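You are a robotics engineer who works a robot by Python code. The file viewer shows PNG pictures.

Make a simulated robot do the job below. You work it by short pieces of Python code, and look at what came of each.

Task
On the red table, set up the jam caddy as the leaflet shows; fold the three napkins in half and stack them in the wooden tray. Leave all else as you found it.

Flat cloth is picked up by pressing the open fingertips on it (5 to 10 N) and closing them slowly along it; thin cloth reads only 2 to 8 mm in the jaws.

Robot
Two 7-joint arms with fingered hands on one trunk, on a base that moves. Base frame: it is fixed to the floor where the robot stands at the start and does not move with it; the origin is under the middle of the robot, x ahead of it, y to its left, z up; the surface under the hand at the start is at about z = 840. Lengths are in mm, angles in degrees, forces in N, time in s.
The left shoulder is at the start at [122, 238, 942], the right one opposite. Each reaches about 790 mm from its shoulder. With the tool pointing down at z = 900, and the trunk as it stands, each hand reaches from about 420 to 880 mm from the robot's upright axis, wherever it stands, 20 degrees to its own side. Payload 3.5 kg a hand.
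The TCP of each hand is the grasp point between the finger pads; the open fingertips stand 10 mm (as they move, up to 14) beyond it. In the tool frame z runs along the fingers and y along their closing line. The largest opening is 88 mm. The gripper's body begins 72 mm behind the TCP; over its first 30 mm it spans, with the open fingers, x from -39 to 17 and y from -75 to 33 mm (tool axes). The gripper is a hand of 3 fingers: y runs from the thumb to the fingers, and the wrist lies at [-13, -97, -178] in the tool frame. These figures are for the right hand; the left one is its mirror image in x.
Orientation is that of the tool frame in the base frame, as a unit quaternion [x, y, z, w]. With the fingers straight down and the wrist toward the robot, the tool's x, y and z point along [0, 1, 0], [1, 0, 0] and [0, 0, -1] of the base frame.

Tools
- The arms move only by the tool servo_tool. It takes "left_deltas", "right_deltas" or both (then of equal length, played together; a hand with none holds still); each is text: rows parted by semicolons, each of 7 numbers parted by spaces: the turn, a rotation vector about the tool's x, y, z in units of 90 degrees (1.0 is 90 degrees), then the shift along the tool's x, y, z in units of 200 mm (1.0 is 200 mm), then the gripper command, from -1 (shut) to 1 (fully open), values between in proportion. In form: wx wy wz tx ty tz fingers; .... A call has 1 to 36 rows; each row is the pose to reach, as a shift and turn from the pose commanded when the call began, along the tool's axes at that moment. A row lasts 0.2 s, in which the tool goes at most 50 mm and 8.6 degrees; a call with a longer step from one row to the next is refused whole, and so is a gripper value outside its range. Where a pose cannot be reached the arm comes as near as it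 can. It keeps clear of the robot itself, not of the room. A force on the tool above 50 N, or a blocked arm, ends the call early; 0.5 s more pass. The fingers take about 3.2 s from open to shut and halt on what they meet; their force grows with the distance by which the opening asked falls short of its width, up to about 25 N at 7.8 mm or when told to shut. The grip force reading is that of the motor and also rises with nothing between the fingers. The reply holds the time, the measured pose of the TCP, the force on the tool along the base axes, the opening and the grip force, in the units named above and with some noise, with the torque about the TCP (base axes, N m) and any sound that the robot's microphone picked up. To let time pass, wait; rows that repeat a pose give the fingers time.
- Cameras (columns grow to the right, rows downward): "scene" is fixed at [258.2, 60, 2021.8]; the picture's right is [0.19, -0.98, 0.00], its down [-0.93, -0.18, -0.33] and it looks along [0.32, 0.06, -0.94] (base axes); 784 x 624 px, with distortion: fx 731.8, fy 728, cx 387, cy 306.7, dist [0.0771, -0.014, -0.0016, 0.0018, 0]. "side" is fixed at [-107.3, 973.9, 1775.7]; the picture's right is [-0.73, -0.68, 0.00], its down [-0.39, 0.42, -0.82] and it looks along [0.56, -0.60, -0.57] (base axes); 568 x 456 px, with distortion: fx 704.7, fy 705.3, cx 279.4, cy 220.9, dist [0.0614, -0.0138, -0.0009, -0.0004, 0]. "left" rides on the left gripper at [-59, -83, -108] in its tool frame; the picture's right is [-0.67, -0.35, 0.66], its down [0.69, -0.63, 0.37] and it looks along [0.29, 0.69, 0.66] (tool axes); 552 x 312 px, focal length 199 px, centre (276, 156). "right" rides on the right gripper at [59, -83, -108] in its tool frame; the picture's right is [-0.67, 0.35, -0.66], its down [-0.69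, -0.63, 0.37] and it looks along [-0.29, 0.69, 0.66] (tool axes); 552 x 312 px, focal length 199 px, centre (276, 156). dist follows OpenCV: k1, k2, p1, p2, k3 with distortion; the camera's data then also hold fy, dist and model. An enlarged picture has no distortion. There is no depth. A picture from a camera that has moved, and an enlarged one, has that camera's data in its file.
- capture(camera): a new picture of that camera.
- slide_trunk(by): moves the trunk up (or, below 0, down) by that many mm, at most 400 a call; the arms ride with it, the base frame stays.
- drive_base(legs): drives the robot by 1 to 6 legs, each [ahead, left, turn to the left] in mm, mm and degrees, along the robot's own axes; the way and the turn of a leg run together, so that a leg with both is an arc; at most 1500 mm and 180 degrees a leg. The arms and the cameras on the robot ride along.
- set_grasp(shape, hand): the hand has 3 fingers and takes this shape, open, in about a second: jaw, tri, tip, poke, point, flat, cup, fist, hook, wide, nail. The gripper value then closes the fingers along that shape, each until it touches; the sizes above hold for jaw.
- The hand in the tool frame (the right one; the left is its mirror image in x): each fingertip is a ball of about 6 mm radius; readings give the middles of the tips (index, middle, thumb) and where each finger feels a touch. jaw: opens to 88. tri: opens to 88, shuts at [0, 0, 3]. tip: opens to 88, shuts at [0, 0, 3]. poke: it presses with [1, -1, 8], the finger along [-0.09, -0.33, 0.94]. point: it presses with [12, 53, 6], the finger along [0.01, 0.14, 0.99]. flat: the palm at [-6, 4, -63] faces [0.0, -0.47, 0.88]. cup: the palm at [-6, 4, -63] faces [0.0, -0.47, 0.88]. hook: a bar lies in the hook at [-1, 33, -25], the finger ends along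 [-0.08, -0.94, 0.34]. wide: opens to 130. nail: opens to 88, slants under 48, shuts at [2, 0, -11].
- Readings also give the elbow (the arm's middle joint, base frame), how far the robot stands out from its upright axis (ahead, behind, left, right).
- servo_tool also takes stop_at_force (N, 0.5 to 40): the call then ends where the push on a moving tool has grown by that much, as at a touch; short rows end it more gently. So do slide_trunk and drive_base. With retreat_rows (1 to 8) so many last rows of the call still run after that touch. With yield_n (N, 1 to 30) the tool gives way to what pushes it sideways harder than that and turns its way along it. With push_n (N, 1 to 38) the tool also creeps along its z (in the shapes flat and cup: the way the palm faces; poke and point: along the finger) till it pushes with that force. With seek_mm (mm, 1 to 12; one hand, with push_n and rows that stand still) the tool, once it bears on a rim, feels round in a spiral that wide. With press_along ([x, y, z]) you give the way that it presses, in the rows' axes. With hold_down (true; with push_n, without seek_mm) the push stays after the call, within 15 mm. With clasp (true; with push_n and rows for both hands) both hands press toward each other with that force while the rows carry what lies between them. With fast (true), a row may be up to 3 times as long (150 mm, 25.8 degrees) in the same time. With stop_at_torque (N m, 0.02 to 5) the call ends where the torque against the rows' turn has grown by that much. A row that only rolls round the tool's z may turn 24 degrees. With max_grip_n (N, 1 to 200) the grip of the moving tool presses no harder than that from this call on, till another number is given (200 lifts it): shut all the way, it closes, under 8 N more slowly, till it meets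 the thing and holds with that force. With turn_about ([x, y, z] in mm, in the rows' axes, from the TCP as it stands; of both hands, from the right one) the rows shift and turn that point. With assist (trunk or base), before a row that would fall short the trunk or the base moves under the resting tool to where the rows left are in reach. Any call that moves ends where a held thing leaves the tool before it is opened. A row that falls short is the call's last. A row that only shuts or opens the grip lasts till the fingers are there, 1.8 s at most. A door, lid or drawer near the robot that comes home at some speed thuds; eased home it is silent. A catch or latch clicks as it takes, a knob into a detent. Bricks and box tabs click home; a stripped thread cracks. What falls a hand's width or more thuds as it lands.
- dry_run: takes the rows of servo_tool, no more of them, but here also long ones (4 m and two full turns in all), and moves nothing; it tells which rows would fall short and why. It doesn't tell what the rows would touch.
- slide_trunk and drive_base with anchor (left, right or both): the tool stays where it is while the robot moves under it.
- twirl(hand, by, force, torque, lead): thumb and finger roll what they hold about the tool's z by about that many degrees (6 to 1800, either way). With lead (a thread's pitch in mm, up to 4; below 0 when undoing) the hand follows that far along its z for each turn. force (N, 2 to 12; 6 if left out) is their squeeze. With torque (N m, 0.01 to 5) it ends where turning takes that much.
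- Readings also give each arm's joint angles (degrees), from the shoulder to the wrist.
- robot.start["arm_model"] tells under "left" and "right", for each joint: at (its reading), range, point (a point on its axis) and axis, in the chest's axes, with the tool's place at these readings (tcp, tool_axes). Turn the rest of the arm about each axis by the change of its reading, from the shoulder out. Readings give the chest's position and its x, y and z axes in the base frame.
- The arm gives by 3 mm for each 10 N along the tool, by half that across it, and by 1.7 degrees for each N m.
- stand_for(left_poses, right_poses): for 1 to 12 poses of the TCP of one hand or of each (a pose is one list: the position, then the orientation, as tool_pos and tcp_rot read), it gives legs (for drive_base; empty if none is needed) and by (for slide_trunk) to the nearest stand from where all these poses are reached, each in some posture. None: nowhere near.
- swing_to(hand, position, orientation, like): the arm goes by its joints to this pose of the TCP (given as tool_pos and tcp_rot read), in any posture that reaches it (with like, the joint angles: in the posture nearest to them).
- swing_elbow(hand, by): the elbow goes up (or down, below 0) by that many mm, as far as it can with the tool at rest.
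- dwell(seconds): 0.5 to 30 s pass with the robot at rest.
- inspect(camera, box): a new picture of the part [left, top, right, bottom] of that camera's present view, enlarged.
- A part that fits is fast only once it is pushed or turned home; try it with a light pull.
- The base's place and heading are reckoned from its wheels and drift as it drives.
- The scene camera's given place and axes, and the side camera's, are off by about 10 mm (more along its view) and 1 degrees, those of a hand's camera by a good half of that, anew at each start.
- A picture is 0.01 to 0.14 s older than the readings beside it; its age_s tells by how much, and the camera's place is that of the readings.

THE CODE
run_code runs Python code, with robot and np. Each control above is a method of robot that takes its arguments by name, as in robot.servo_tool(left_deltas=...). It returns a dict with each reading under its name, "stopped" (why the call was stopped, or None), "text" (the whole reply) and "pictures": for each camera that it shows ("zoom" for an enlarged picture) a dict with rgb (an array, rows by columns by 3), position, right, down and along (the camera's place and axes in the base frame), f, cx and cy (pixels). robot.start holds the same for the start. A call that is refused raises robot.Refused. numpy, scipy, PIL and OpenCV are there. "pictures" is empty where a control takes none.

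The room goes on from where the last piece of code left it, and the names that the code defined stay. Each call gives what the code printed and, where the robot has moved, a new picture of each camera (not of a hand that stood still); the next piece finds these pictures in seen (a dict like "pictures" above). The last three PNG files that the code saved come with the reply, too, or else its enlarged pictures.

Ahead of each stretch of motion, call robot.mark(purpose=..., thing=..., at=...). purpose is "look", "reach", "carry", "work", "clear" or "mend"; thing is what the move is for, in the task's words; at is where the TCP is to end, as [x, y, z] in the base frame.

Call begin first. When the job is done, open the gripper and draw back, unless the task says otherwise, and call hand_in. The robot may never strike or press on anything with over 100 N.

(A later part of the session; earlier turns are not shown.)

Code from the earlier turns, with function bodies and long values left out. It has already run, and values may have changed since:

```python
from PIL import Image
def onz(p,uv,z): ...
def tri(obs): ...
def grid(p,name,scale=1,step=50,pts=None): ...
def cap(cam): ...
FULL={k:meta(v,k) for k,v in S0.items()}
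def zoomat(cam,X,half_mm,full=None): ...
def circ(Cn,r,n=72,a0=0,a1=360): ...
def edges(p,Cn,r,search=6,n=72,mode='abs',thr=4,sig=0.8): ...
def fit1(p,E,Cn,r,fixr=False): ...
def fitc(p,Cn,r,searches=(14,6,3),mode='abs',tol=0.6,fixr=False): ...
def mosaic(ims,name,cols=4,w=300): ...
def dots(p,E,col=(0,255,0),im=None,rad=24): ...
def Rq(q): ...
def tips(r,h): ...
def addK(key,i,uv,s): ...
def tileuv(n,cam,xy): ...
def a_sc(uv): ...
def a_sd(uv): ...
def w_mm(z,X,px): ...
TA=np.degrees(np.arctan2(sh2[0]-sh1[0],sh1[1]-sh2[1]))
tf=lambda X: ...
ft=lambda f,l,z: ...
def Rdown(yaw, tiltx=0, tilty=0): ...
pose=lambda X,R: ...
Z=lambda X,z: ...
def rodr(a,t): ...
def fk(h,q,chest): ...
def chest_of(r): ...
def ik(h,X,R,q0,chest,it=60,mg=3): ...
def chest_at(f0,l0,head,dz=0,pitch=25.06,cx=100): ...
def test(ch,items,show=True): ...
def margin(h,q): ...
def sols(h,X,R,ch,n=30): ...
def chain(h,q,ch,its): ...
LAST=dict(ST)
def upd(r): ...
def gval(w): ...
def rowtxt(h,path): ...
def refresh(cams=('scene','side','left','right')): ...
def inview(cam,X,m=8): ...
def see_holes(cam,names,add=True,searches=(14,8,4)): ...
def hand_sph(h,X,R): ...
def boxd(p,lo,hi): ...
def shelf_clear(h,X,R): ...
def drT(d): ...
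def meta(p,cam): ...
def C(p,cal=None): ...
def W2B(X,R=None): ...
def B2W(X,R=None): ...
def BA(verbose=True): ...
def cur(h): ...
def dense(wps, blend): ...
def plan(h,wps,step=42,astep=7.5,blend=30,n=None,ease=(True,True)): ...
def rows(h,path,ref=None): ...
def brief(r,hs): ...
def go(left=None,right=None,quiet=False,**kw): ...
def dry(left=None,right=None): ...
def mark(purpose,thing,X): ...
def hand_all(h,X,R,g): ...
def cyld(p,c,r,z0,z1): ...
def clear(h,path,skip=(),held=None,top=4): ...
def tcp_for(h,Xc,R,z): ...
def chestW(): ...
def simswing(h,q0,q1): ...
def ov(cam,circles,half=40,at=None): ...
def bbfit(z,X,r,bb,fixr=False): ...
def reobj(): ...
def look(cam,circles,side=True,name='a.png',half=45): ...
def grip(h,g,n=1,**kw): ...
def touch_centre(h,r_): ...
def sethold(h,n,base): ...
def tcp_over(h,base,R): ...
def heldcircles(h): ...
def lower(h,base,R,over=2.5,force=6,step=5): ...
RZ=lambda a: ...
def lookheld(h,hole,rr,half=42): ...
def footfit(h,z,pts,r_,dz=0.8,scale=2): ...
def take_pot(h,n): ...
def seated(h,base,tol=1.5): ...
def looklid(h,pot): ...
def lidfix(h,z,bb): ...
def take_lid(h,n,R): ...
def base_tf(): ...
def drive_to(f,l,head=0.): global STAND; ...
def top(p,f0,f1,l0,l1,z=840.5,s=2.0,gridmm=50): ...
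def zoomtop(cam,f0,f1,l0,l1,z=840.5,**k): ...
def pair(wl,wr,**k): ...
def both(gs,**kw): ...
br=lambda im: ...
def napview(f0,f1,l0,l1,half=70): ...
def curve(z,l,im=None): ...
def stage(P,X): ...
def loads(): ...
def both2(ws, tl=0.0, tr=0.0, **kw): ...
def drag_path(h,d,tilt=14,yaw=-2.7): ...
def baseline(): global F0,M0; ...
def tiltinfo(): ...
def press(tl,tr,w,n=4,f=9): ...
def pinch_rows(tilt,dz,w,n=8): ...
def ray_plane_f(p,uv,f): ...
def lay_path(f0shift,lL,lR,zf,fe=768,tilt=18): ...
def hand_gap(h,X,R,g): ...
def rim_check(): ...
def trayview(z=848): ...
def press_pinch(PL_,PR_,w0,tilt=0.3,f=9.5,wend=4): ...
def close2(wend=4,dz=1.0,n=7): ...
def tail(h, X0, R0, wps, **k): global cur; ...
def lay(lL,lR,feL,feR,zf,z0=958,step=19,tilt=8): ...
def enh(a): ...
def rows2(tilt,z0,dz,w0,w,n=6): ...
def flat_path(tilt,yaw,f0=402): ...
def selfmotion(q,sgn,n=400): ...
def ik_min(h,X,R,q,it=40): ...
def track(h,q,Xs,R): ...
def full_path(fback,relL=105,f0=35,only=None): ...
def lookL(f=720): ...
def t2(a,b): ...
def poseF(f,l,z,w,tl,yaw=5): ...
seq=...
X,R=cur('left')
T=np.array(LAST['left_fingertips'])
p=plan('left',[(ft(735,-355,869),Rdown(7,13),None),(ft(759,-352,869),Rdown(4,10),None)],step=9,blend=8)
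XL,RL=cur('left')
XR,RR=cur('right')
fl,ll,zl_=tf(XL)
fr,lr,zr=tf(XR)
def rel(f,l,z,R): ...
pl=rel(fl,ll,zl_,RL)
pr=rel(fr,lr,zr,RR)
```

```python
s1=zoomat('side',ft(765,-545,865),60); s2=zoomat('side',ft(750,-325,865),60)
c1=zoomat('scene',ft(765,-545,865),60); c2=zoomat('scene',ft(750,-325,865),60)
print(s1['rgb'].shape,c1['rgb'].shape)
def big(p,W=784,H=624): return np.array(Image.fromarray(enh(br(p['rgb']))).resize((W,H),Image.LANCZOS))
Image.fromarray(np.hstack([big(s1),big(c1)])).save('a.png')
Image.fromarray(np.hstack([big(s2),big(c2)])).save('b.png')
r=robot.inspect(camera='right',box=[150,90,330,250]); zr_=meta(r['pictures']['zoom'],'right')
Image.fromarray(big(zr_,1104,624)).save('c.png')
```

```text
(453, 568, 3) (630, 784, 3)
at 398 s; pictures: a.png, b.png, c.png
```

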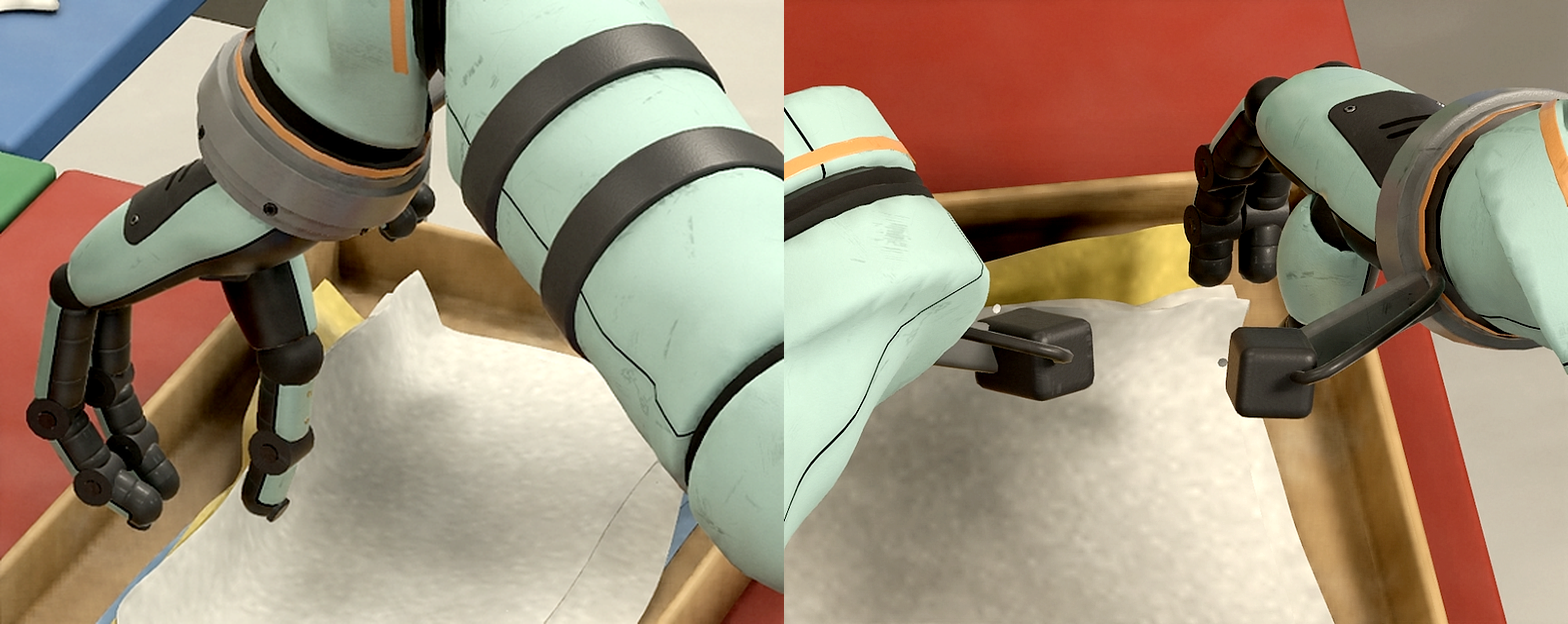

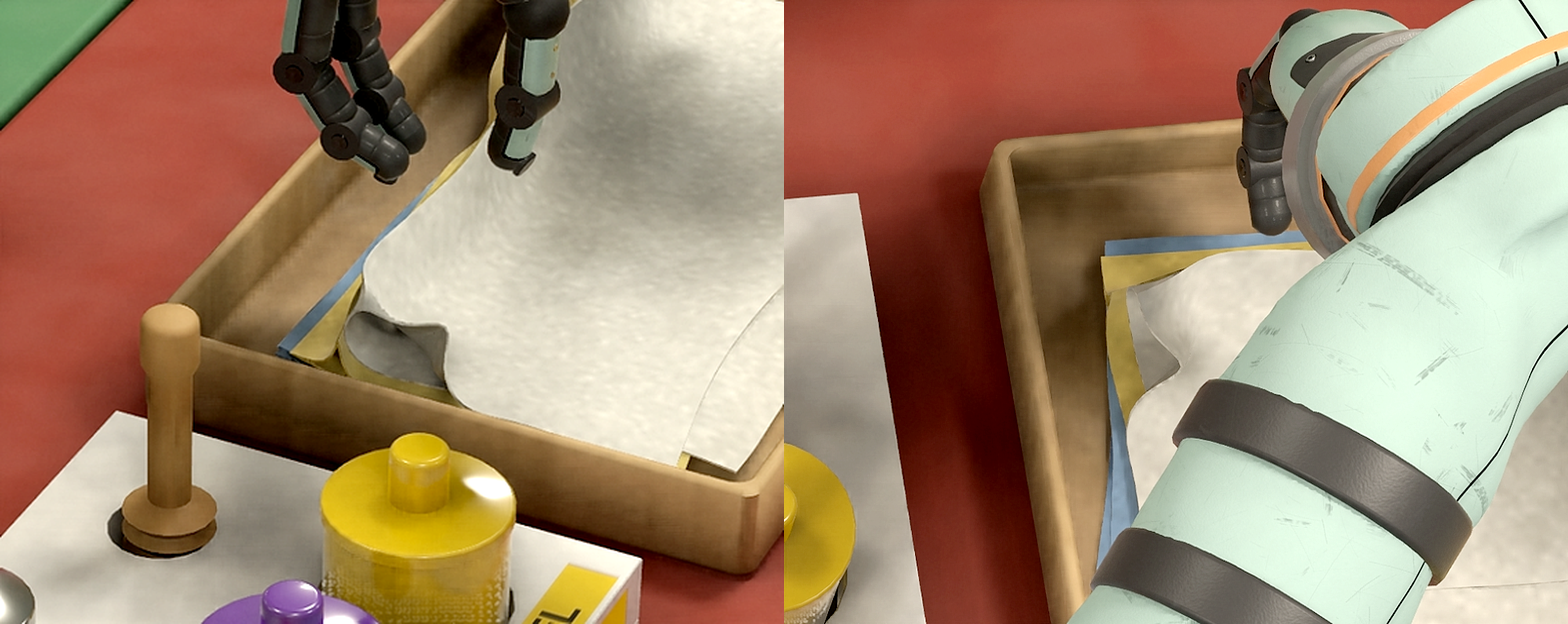

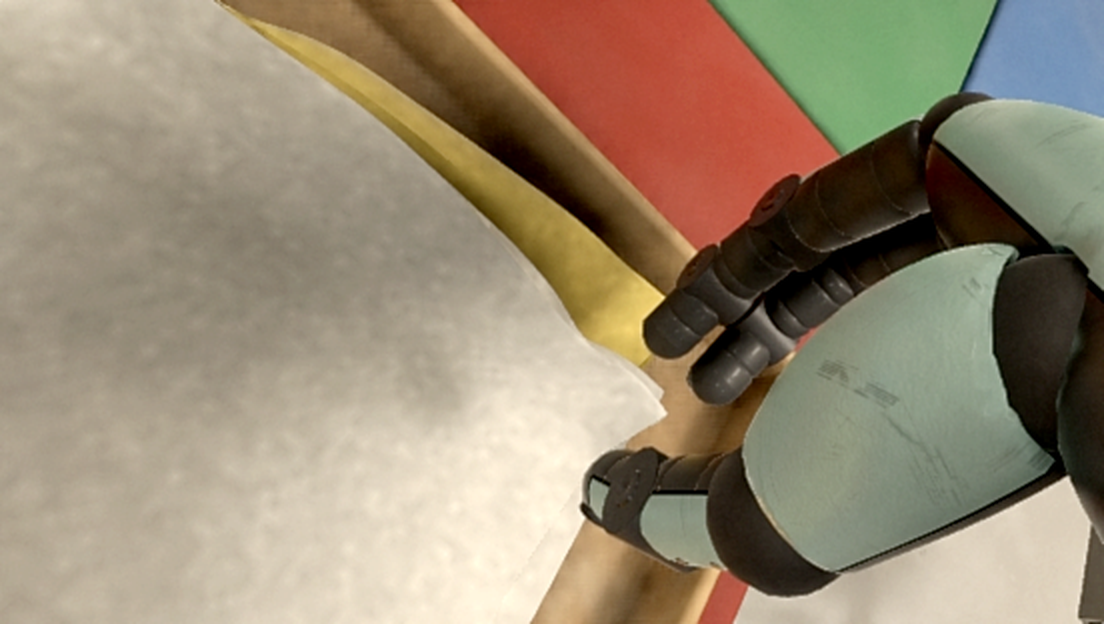

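```python
def sc(p,uv,W=784,H=624): return np.array(uv,float)*[p['rgb'].shape[1]/W,p['rgb'].shape[0]/H]
def t3(*obs):
    X,e=tri([(C(p),uv) for p,uv in obs]); return tf(X),e
print('R peak',t3((s1,sc(s1,(416,270))),(c1,sc(c1,(1250-784,299))),(zr_,sc(zr_,(667,413),1104,624))))
print('R yellow',t3((s1,sc(s1,(326,279))),(c1,sc(c1,(1190-784,224)))))
print('L D',t3((s2,sc(s2,(444,326))),(c2,sc(c2,(1182-784,362)))))
print('L top',t3((s2,sc(s2,(360,312))),(c2,sc(c2,(1140-784,290)))))
print('L yellow',t3((s2,sc(s2,(288,352))),(c2,sc(c2,(1102-784,257)))))
print('L blue',t3((s2,sc(s2,(277,347))),(c2,sc(c2,(1105-784,241)))))
for uv in [(683,452),(735,472),(678,468)]: print('corner',tf(onz(C(s2),sc(s2,uv),850)))
# fold crest along its length: left camera against right camera silhouettes
PL=C(FULL['left']); PR=C(FULL['right'])
for uv in [(300,181),(340,149),(375,120),(410,87),(460,43),(500,14)]:
    print('Lcam',uv,[tf(onz(PL,np.array(uv,float),z)) for z in (855,865,875)])
```

```text
R peak (array([ 763.5, -560.6,  872.9]), [0.0, 2.2, 2.2])
R yellow (array([ 792.2, -554.3,  865.7]), [0.4, 0.4])
L D (array([ 733.3, -323.4,  866.2]), [0.4, 0.4])
L top (array([ 755.7, -314.1,  869.8]), [0.3, 0.3])
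L yellow (array([ 775.3, -309.1,  852.7]), [0.3, 0.3])
L blue (array([ 780.2, -311. ,  852.2]), [0.1, 0.1])
corner [ 654.9 -316.8  850. ]
corner [ 637.9 -314.1  850. ]
corner [ 653.1 -308.7  850. ]
Lcam (300, 181) [array([ 769.3, -353.5,  855. ]), array([ 764.7, -357.1,  865. ]), array([ 760.1, -360.8,  875. ])]
Lcam (340, 149) [array([ 769.2, -400.8,  855. ]), array([ 764.6, -401.7,  865. ]), array([ 760. , -402.5,  875. ])]
Lcam (375, 120) [array([ 769.8, -436.9,  855. ]), array([ 765.2, -435.6,  865. ]), array([ 760.6, -434.3,  875. ])]
Lcam (410, 87) [array([ 773. , -470.8,  855. ]), array([ 768.2, -467.4,  865. ]), array([ 763.4, -464.1,  875. ])]
Lcam (460, 43) [array([ 775.1, -511.3,  855. ]), array([ 770.1, -505.5,  865. ]), array([ 765.2, -499.7,  875. ])]
Lcam (500, 14) [array([ 773. , -535.9,  855. ]), array([ 768.1, -528.7,  865. ]), array([ 763.3, -521.4,  875. ])]
at 398 s; pictures: none, as the robot has not moved
```

```python
XR,RR=cur('right'); yawR=np.degrees(np.arctan2(RR[1,1],RR[0,1]))-TA; print(yawR)
wl=[(ft(745,-331,884),Rdown(4,3),gval(12)),(ft(746,-329,870),Rdown(4,2),gval(12)),(ft(747,-329,861),None,None)]
wr=[(ft(741,-548,880),Rdown(yawR,4),gval(8)),(ft(743,-549,868),Rdown(yawR,3),gval(8)),(ft(759,-549,865),Rdown(yawR,2),None),(ft(764,-549,860.5),None,None)]
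pl,pr=pair(wl,wr,step=8,blend=5)
pl+= [pl[-1]]*2; pr+=[pr[-1]]*2
print(len(pl)); dry(pl,pr)
mark('work','white napkin',pl[-1][0])
r=go(left=pl,right=pr,stop_at_force=9)
tiltinfo(); trayview(852)
```

```text
0.04483712167091625
13
dry 13 every row is in reach
left t 401.2 tf [ 746.  -329.1  860.6] F [0.8, 1.7, 1.4] w 13.0 gf 0.0 q [84, 30, -47, 63, 68, -92, 75] elb [429.0, -153.0, 999.0]
right t 401.2 tf [ 763.8 -549.1  860.4] F [-0.4, 0.3, 1.9] w 7.6 gf 0.0 q [107, 39, -98, 59, -116, 59, -143] elb [440.0, -723.0, 1108.0]
  >> left_mean force: [0.71, 1.82, 1.67] | right_mean force: [-0.38, 0.29, 1.85] | left joints allow a turn about the tool's z of: [70.0, -50.0] | right joints allow a turn about the tool's z of: [50.0, -20.0]
   err left [-0.9 -0.4 -0.4] 0.21
   err right [-0.2 -0.2 -0.1] 0.15
left tilt 1.94 roll 0.2 tip z [857.2 857.1 858.9] F [1.3 1.4 1.4] M [-0.13, 0.12, 0.02]
right tilt 1.95 roll 0.13 tip z [857.2 856.9 858.5] F [-0.3  0.4  1.9] M [-0.13, 0.05, -0.04]
at 401 s; pictures: scene, right, left, side, a.png, b.png, c.png
```

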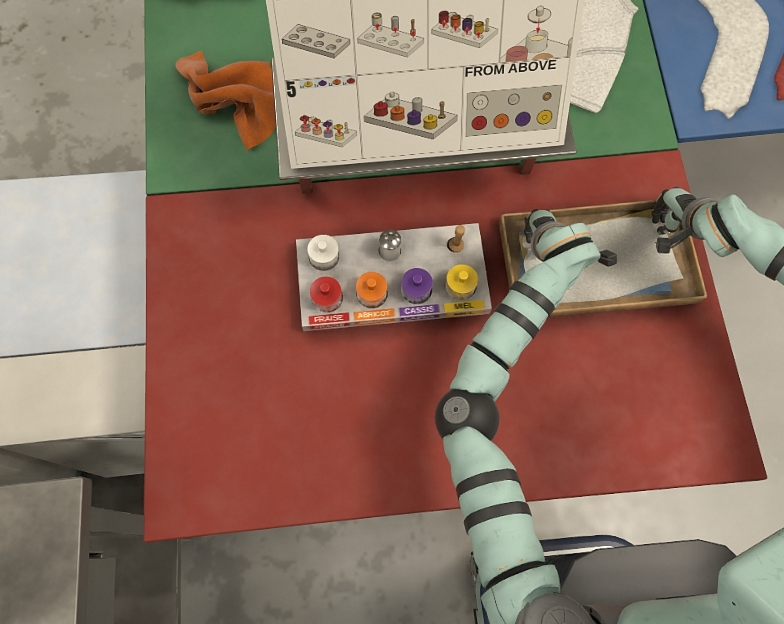

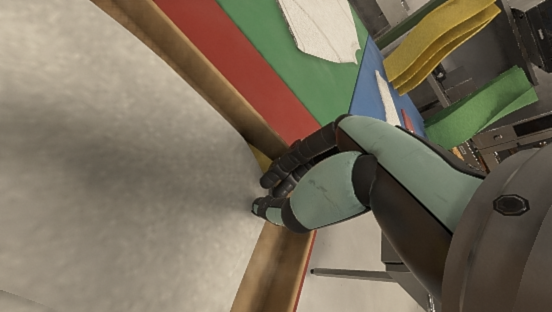

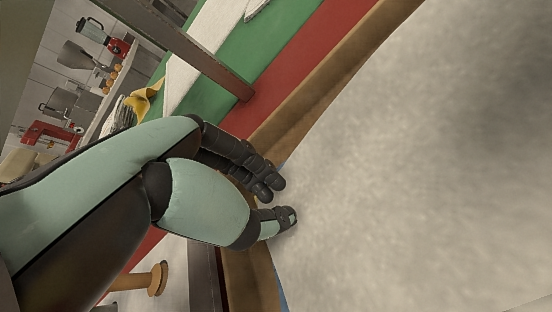

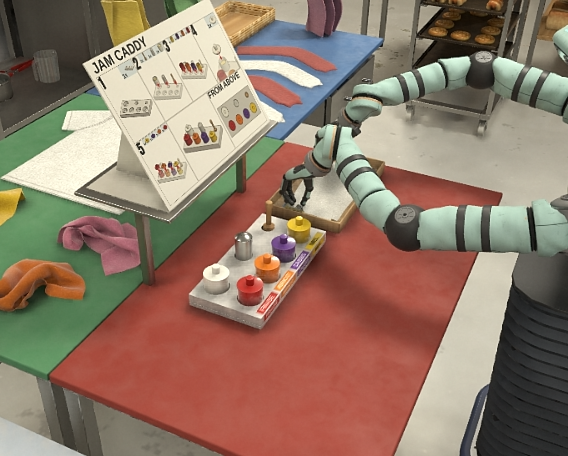

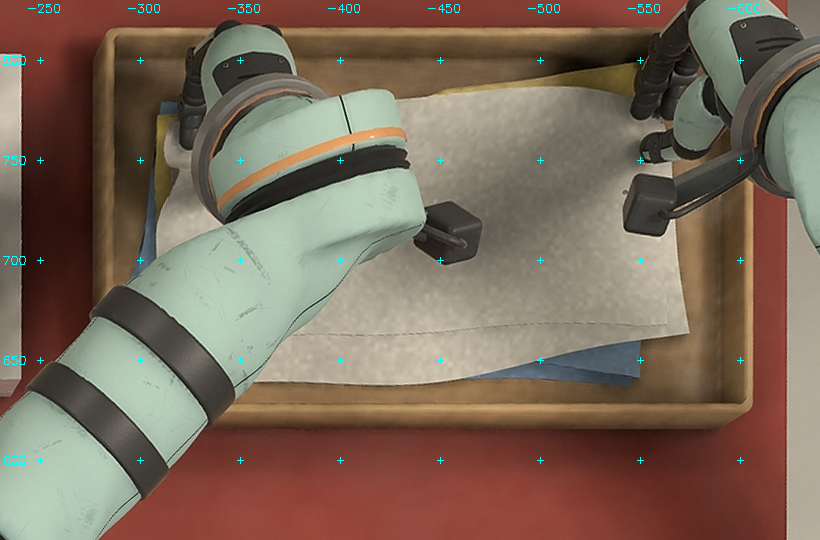

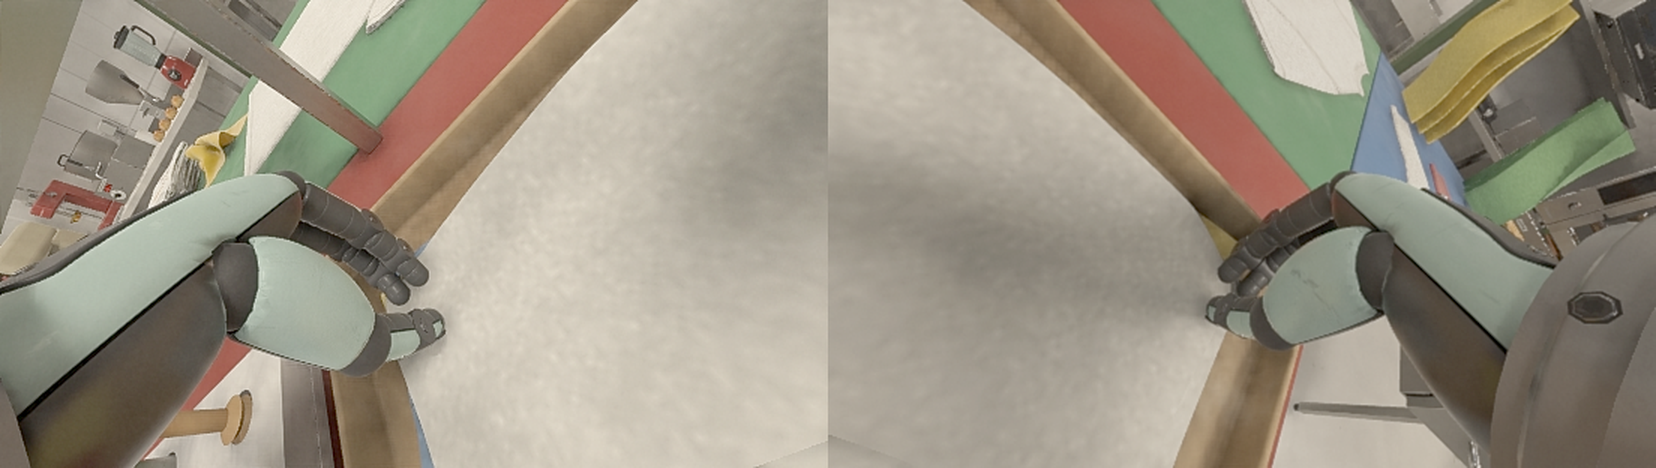

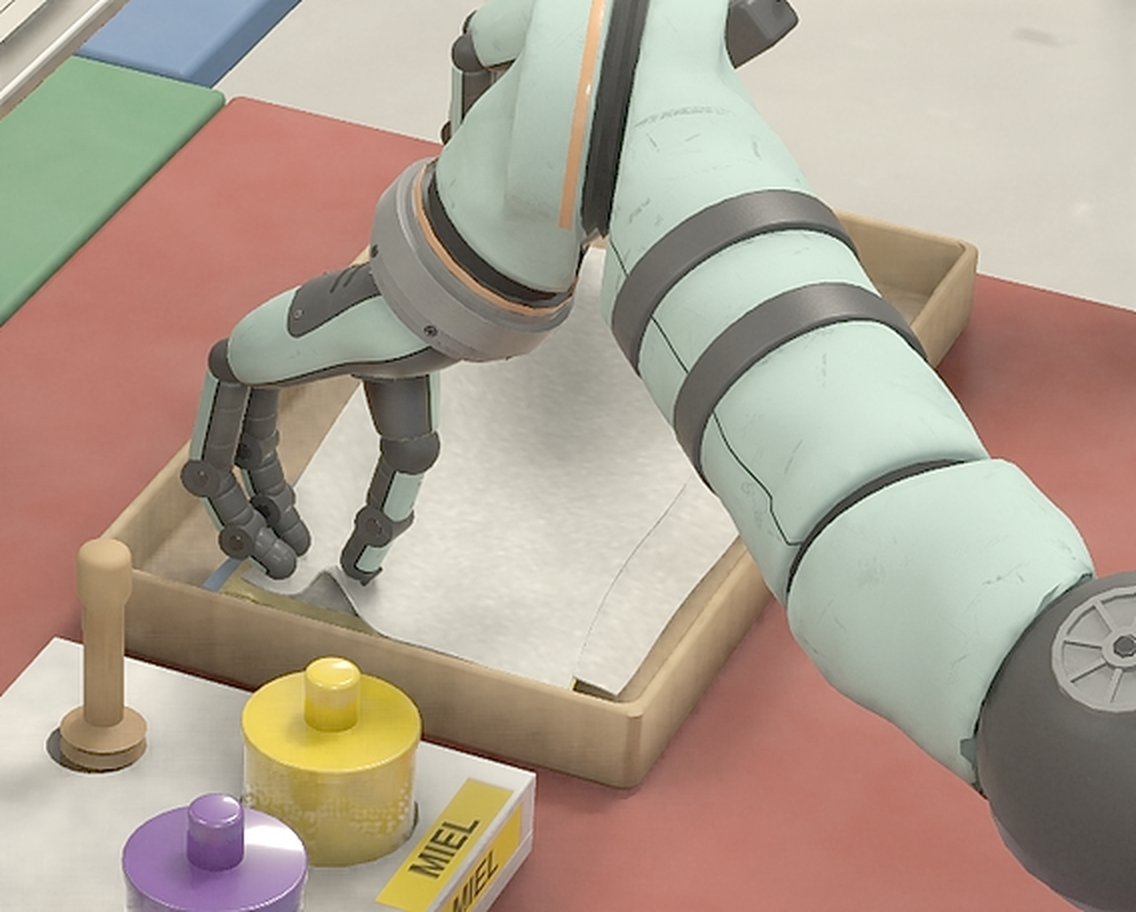

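```python
XL,RL=cur('left'); XR,RR=cur('right')
wl=[(ft(746,-329,885),RL,gval(13)),(ft(735,-331,935),Rdown(3,5),gval(28)),(ft(490,-345,950),Rdown(0,8),1.0)]
wr=[(ft(763,-549,885),RR,gval(8)),(ft(750,-549,935),Rdown(0,5),gval(24)),(ft(500,-600,950),Rdown(0,8),1.0)]
pl,pr=pair(wl,wr,step=26,blend=25)
print(len(pl)); dry(pl,pr)
mark('clear','napkins',pl[-1][0])
r=go(left=pl,right=pr)
tiltinfo(); trayview(852)
```

```text
16
dry 16 every row is in reach
left t 405.4 tf [ 490.8 -344.9  950.5] F [1.9, 1.6, 0.4] w 81.4 gf 0.0 q [92, 54, -54, 126, 114, -127, 131] elb [403.0, -54.0, 1079.0]
right t 405.4 tf [ 500.9 -598.6  949.1] F [0.6, 0.7, 1.3] w 83.2 gf 0.1 q [126, 77, -100, 131, -124, 81, -120] elb [324.0, -872.0, 1210.0]
  >> left joints allow a turn about the tool's z of: [120.0, -80.0] | right joints allow a turn about the tool's z of: [310.0, -40.0]
   err left [0.8 0.4 0.5] 0.35
   err right [ 0.4  1.6 -0.9] 0.23
left tilt 8.3 roll -0.15 tip z [939.9 940.4 956.7] F [2.3 1.  0.4] M [0.05, 0.38, 0.15]
right tilt 8.19 roll 0.07 tip z [939.9 937.8 955.4] F [0.8 0.5 1.3] M [-0.09, 0.05, -0.01]
at 407 s; pictures: scene, right, left, side, a.png, b.png, c.png
```

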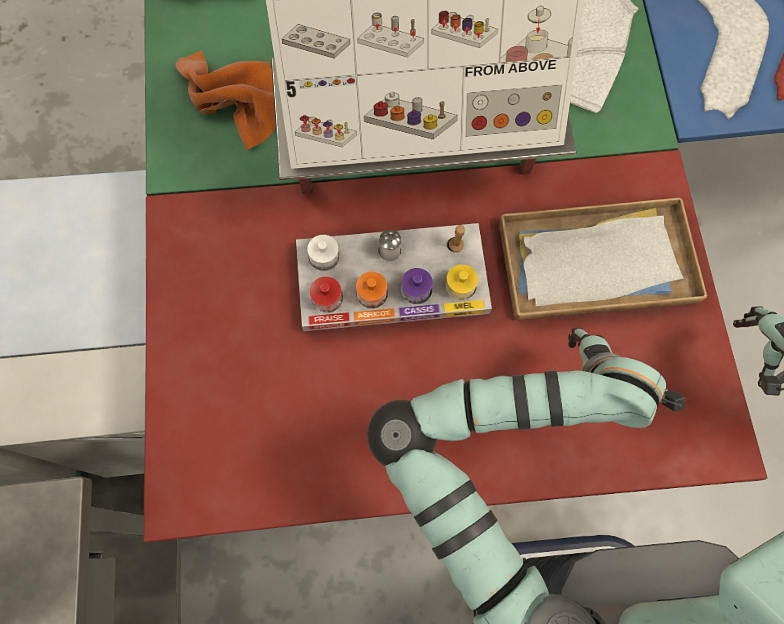

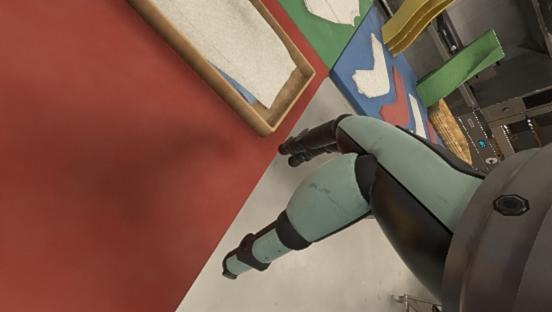

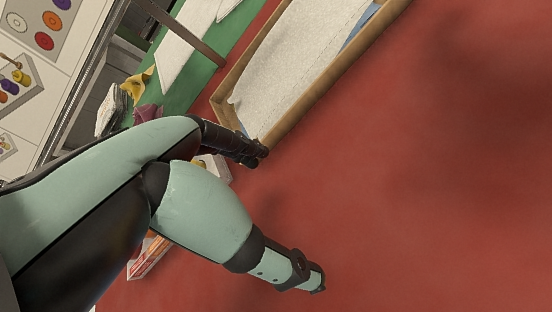

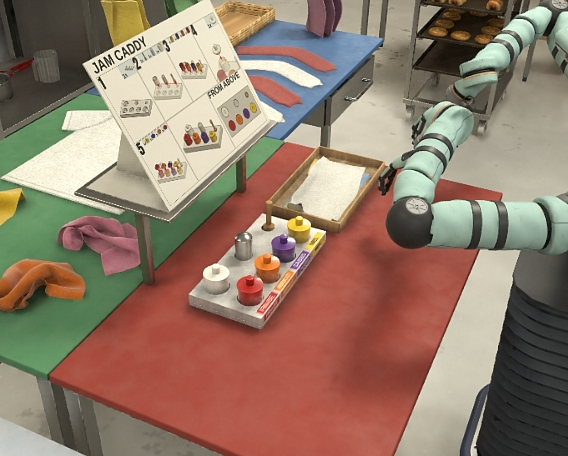

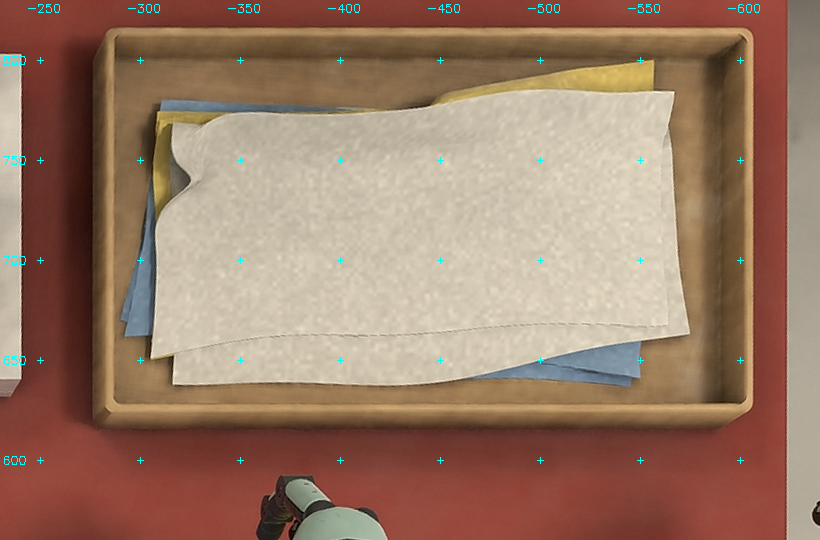

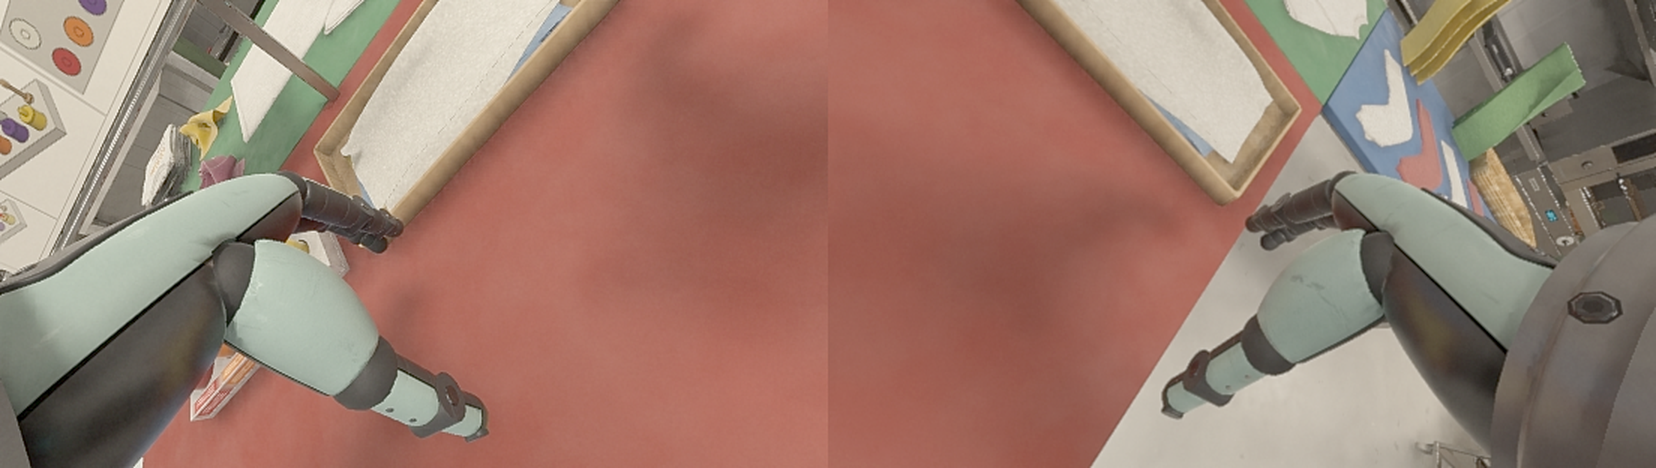

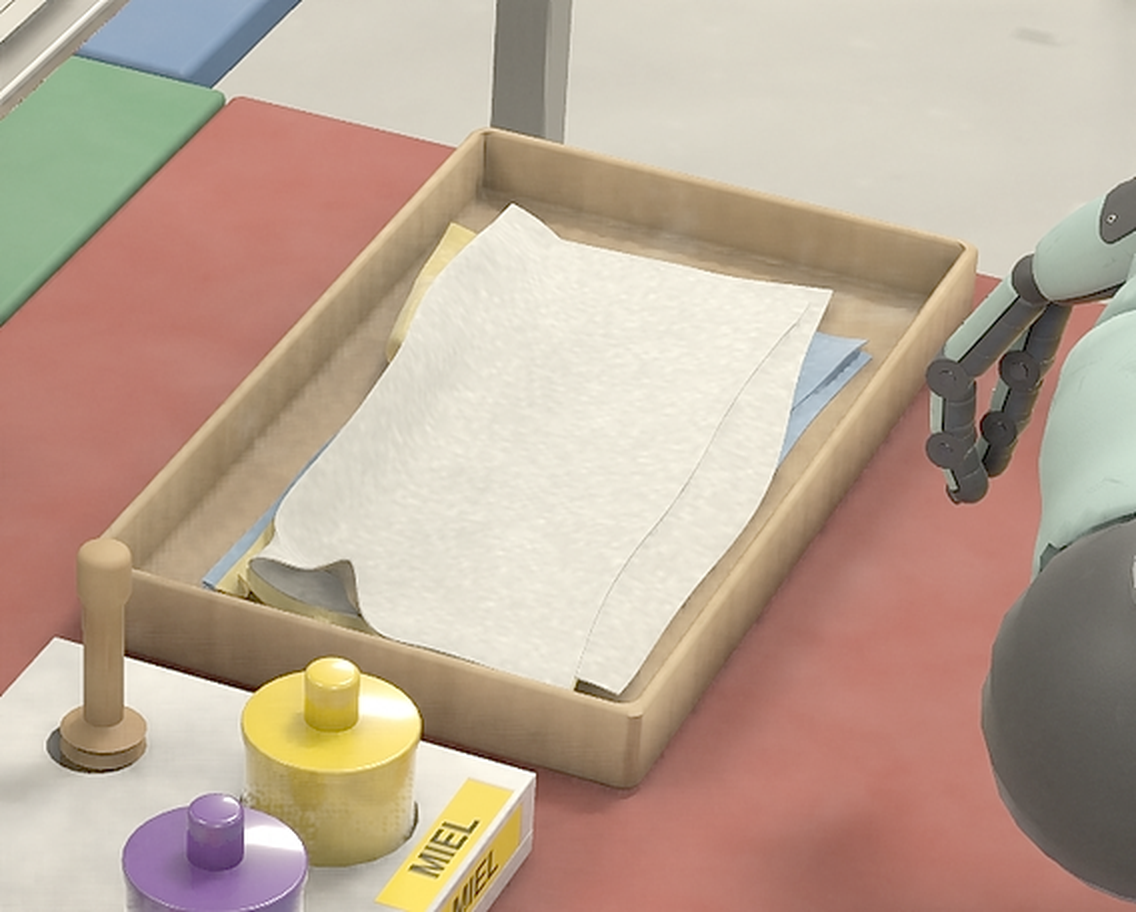

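```python
a=robot.inspect(camera='scene',box=[270,0,590,255])['pictures']['zoom']['rgb']
b=zoomat('scene',ft(715,-76,870),150)['rgb']
Image.fromarray(np.hstack([np.array(Image.fromarray(a).resize((784,624))),np.array(Image.fromarray(b).resize((784,624)))])).save('a.png')
Image.fromarray(br(zoomat('side',ft(715,-76,880),130)['rgb'])).resize((1136,912),Image.LANCZOS).save('b.png')
s0=robot.start['pictures']
top_=np.hstack([s0['scene']['rgb'],FULL['scene']['rgb']])
bot=np.hstack([np.array(Image.fromarray(x).resize((784,629))) for x in (s0['side']['rgb'],FULL['side']['rgb'])])
Image.fromarray(np.vstack([top_,bot])).save('c.png')
```

```text
at 410 s; pictures: a.png, b.png, c.png
```

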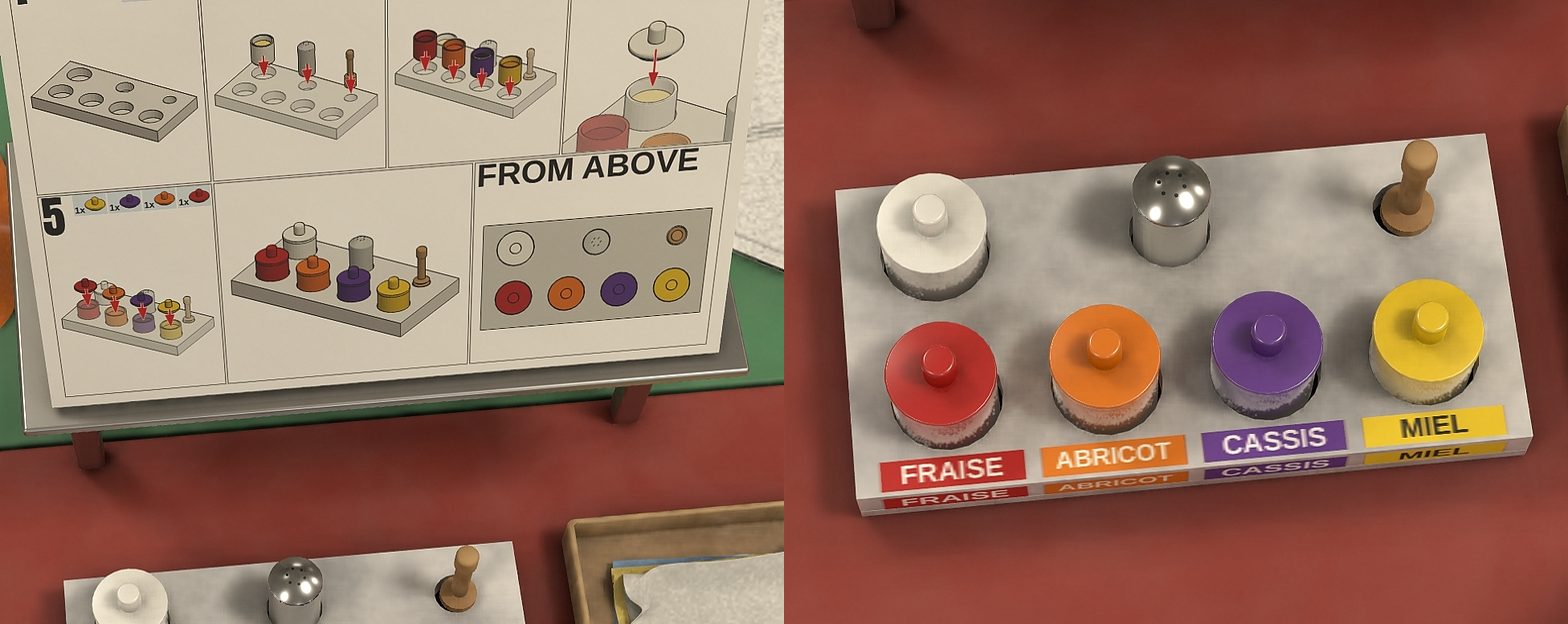

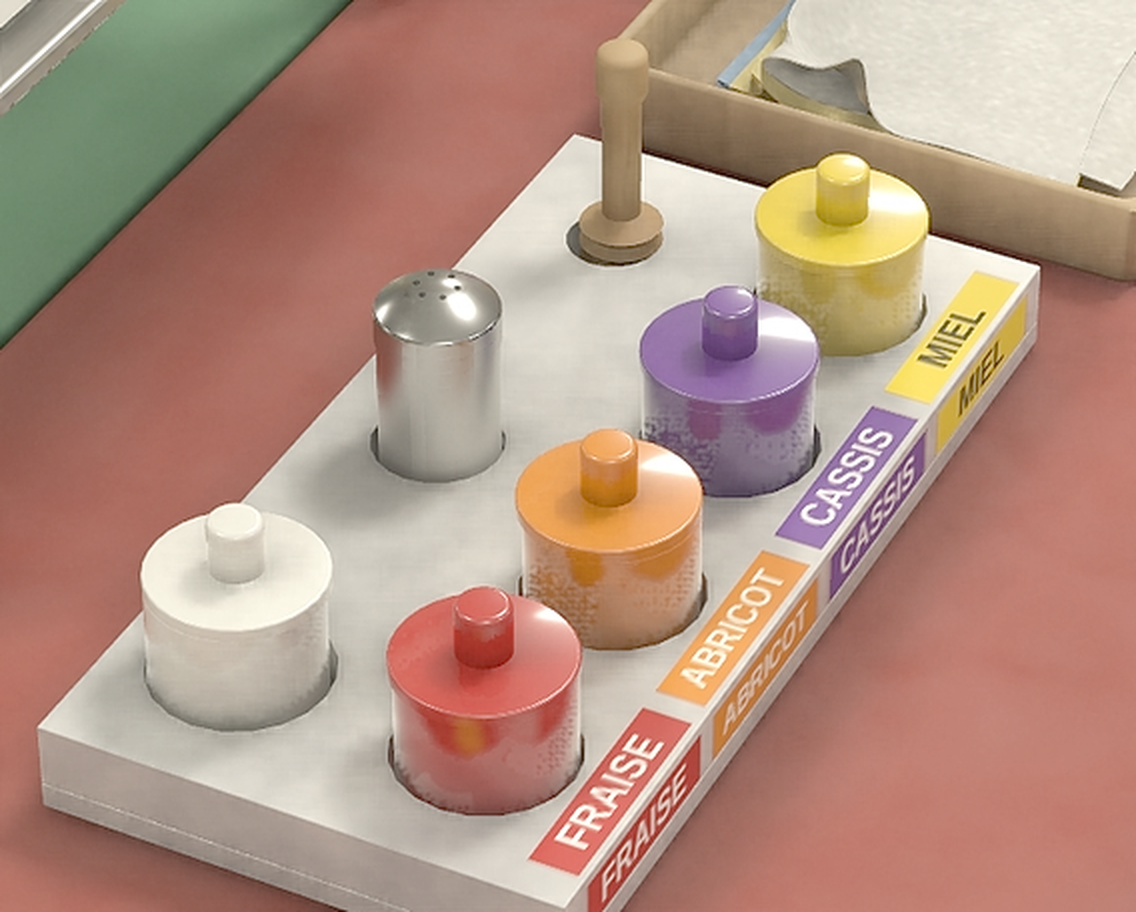

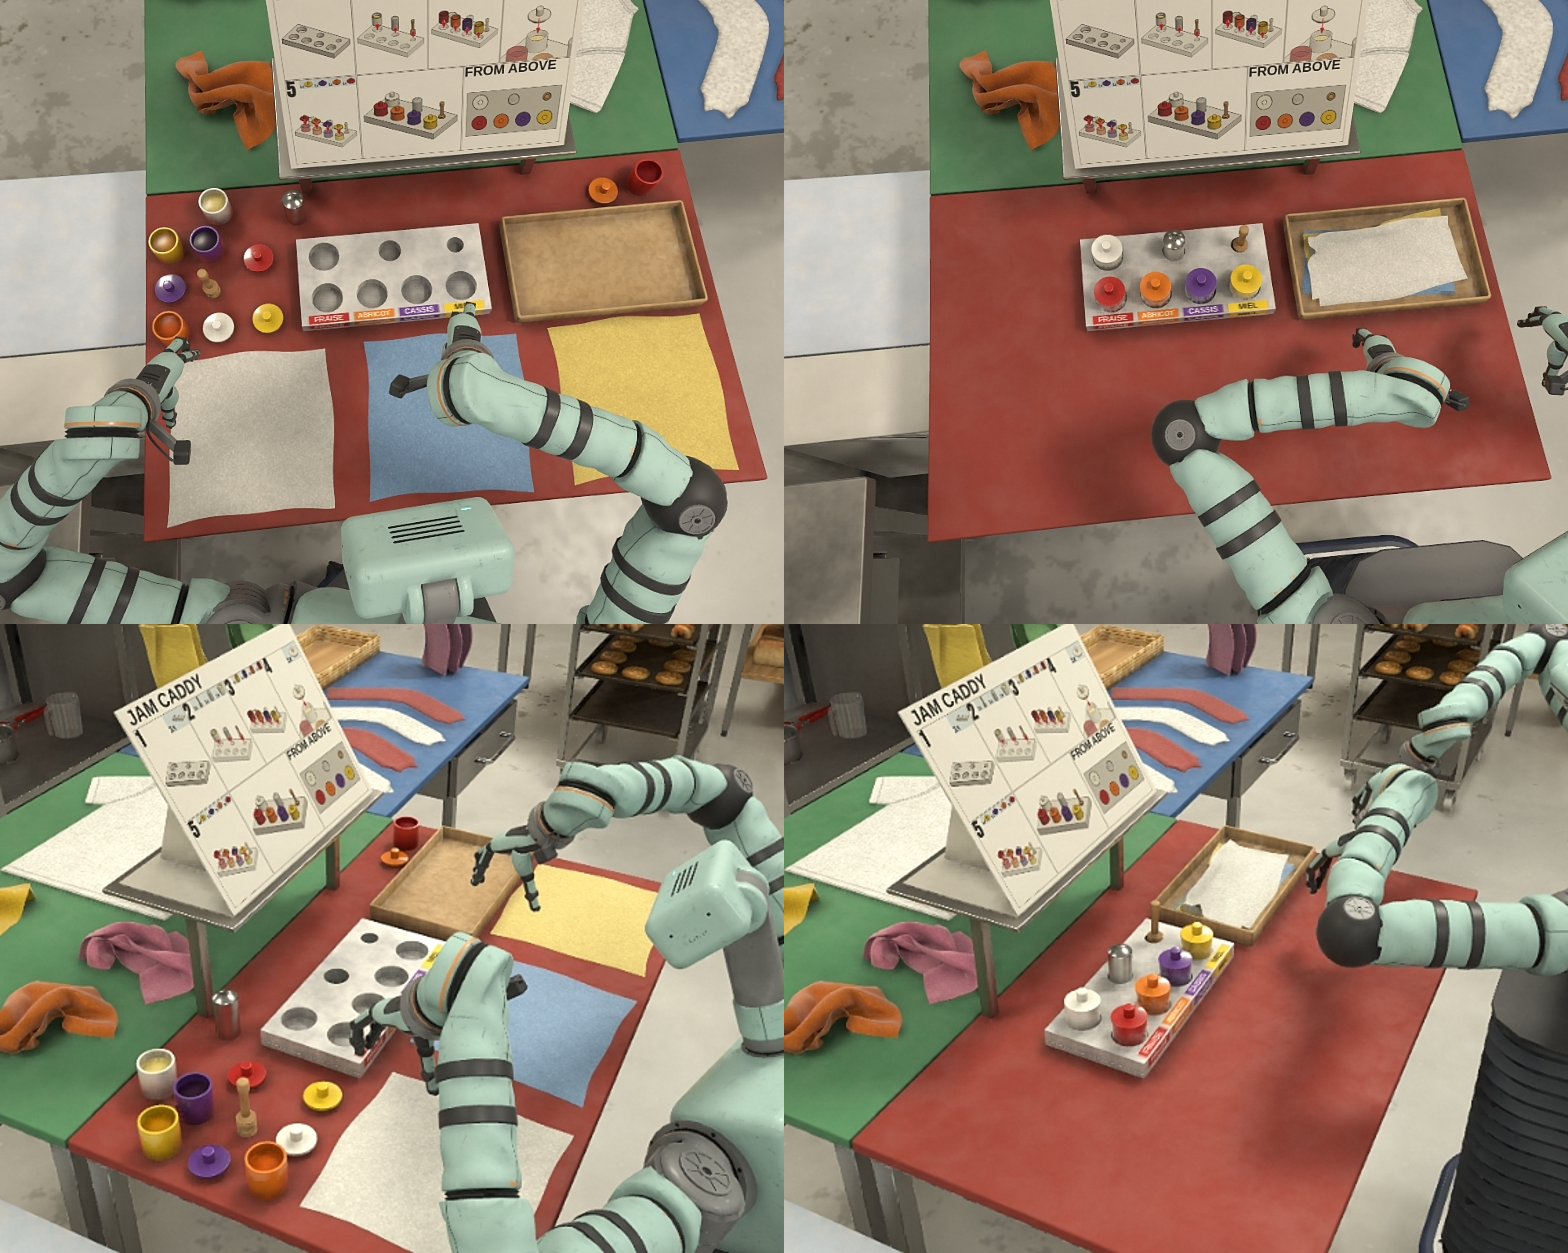

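Request:
hand_in()

```text
Handed in.
```

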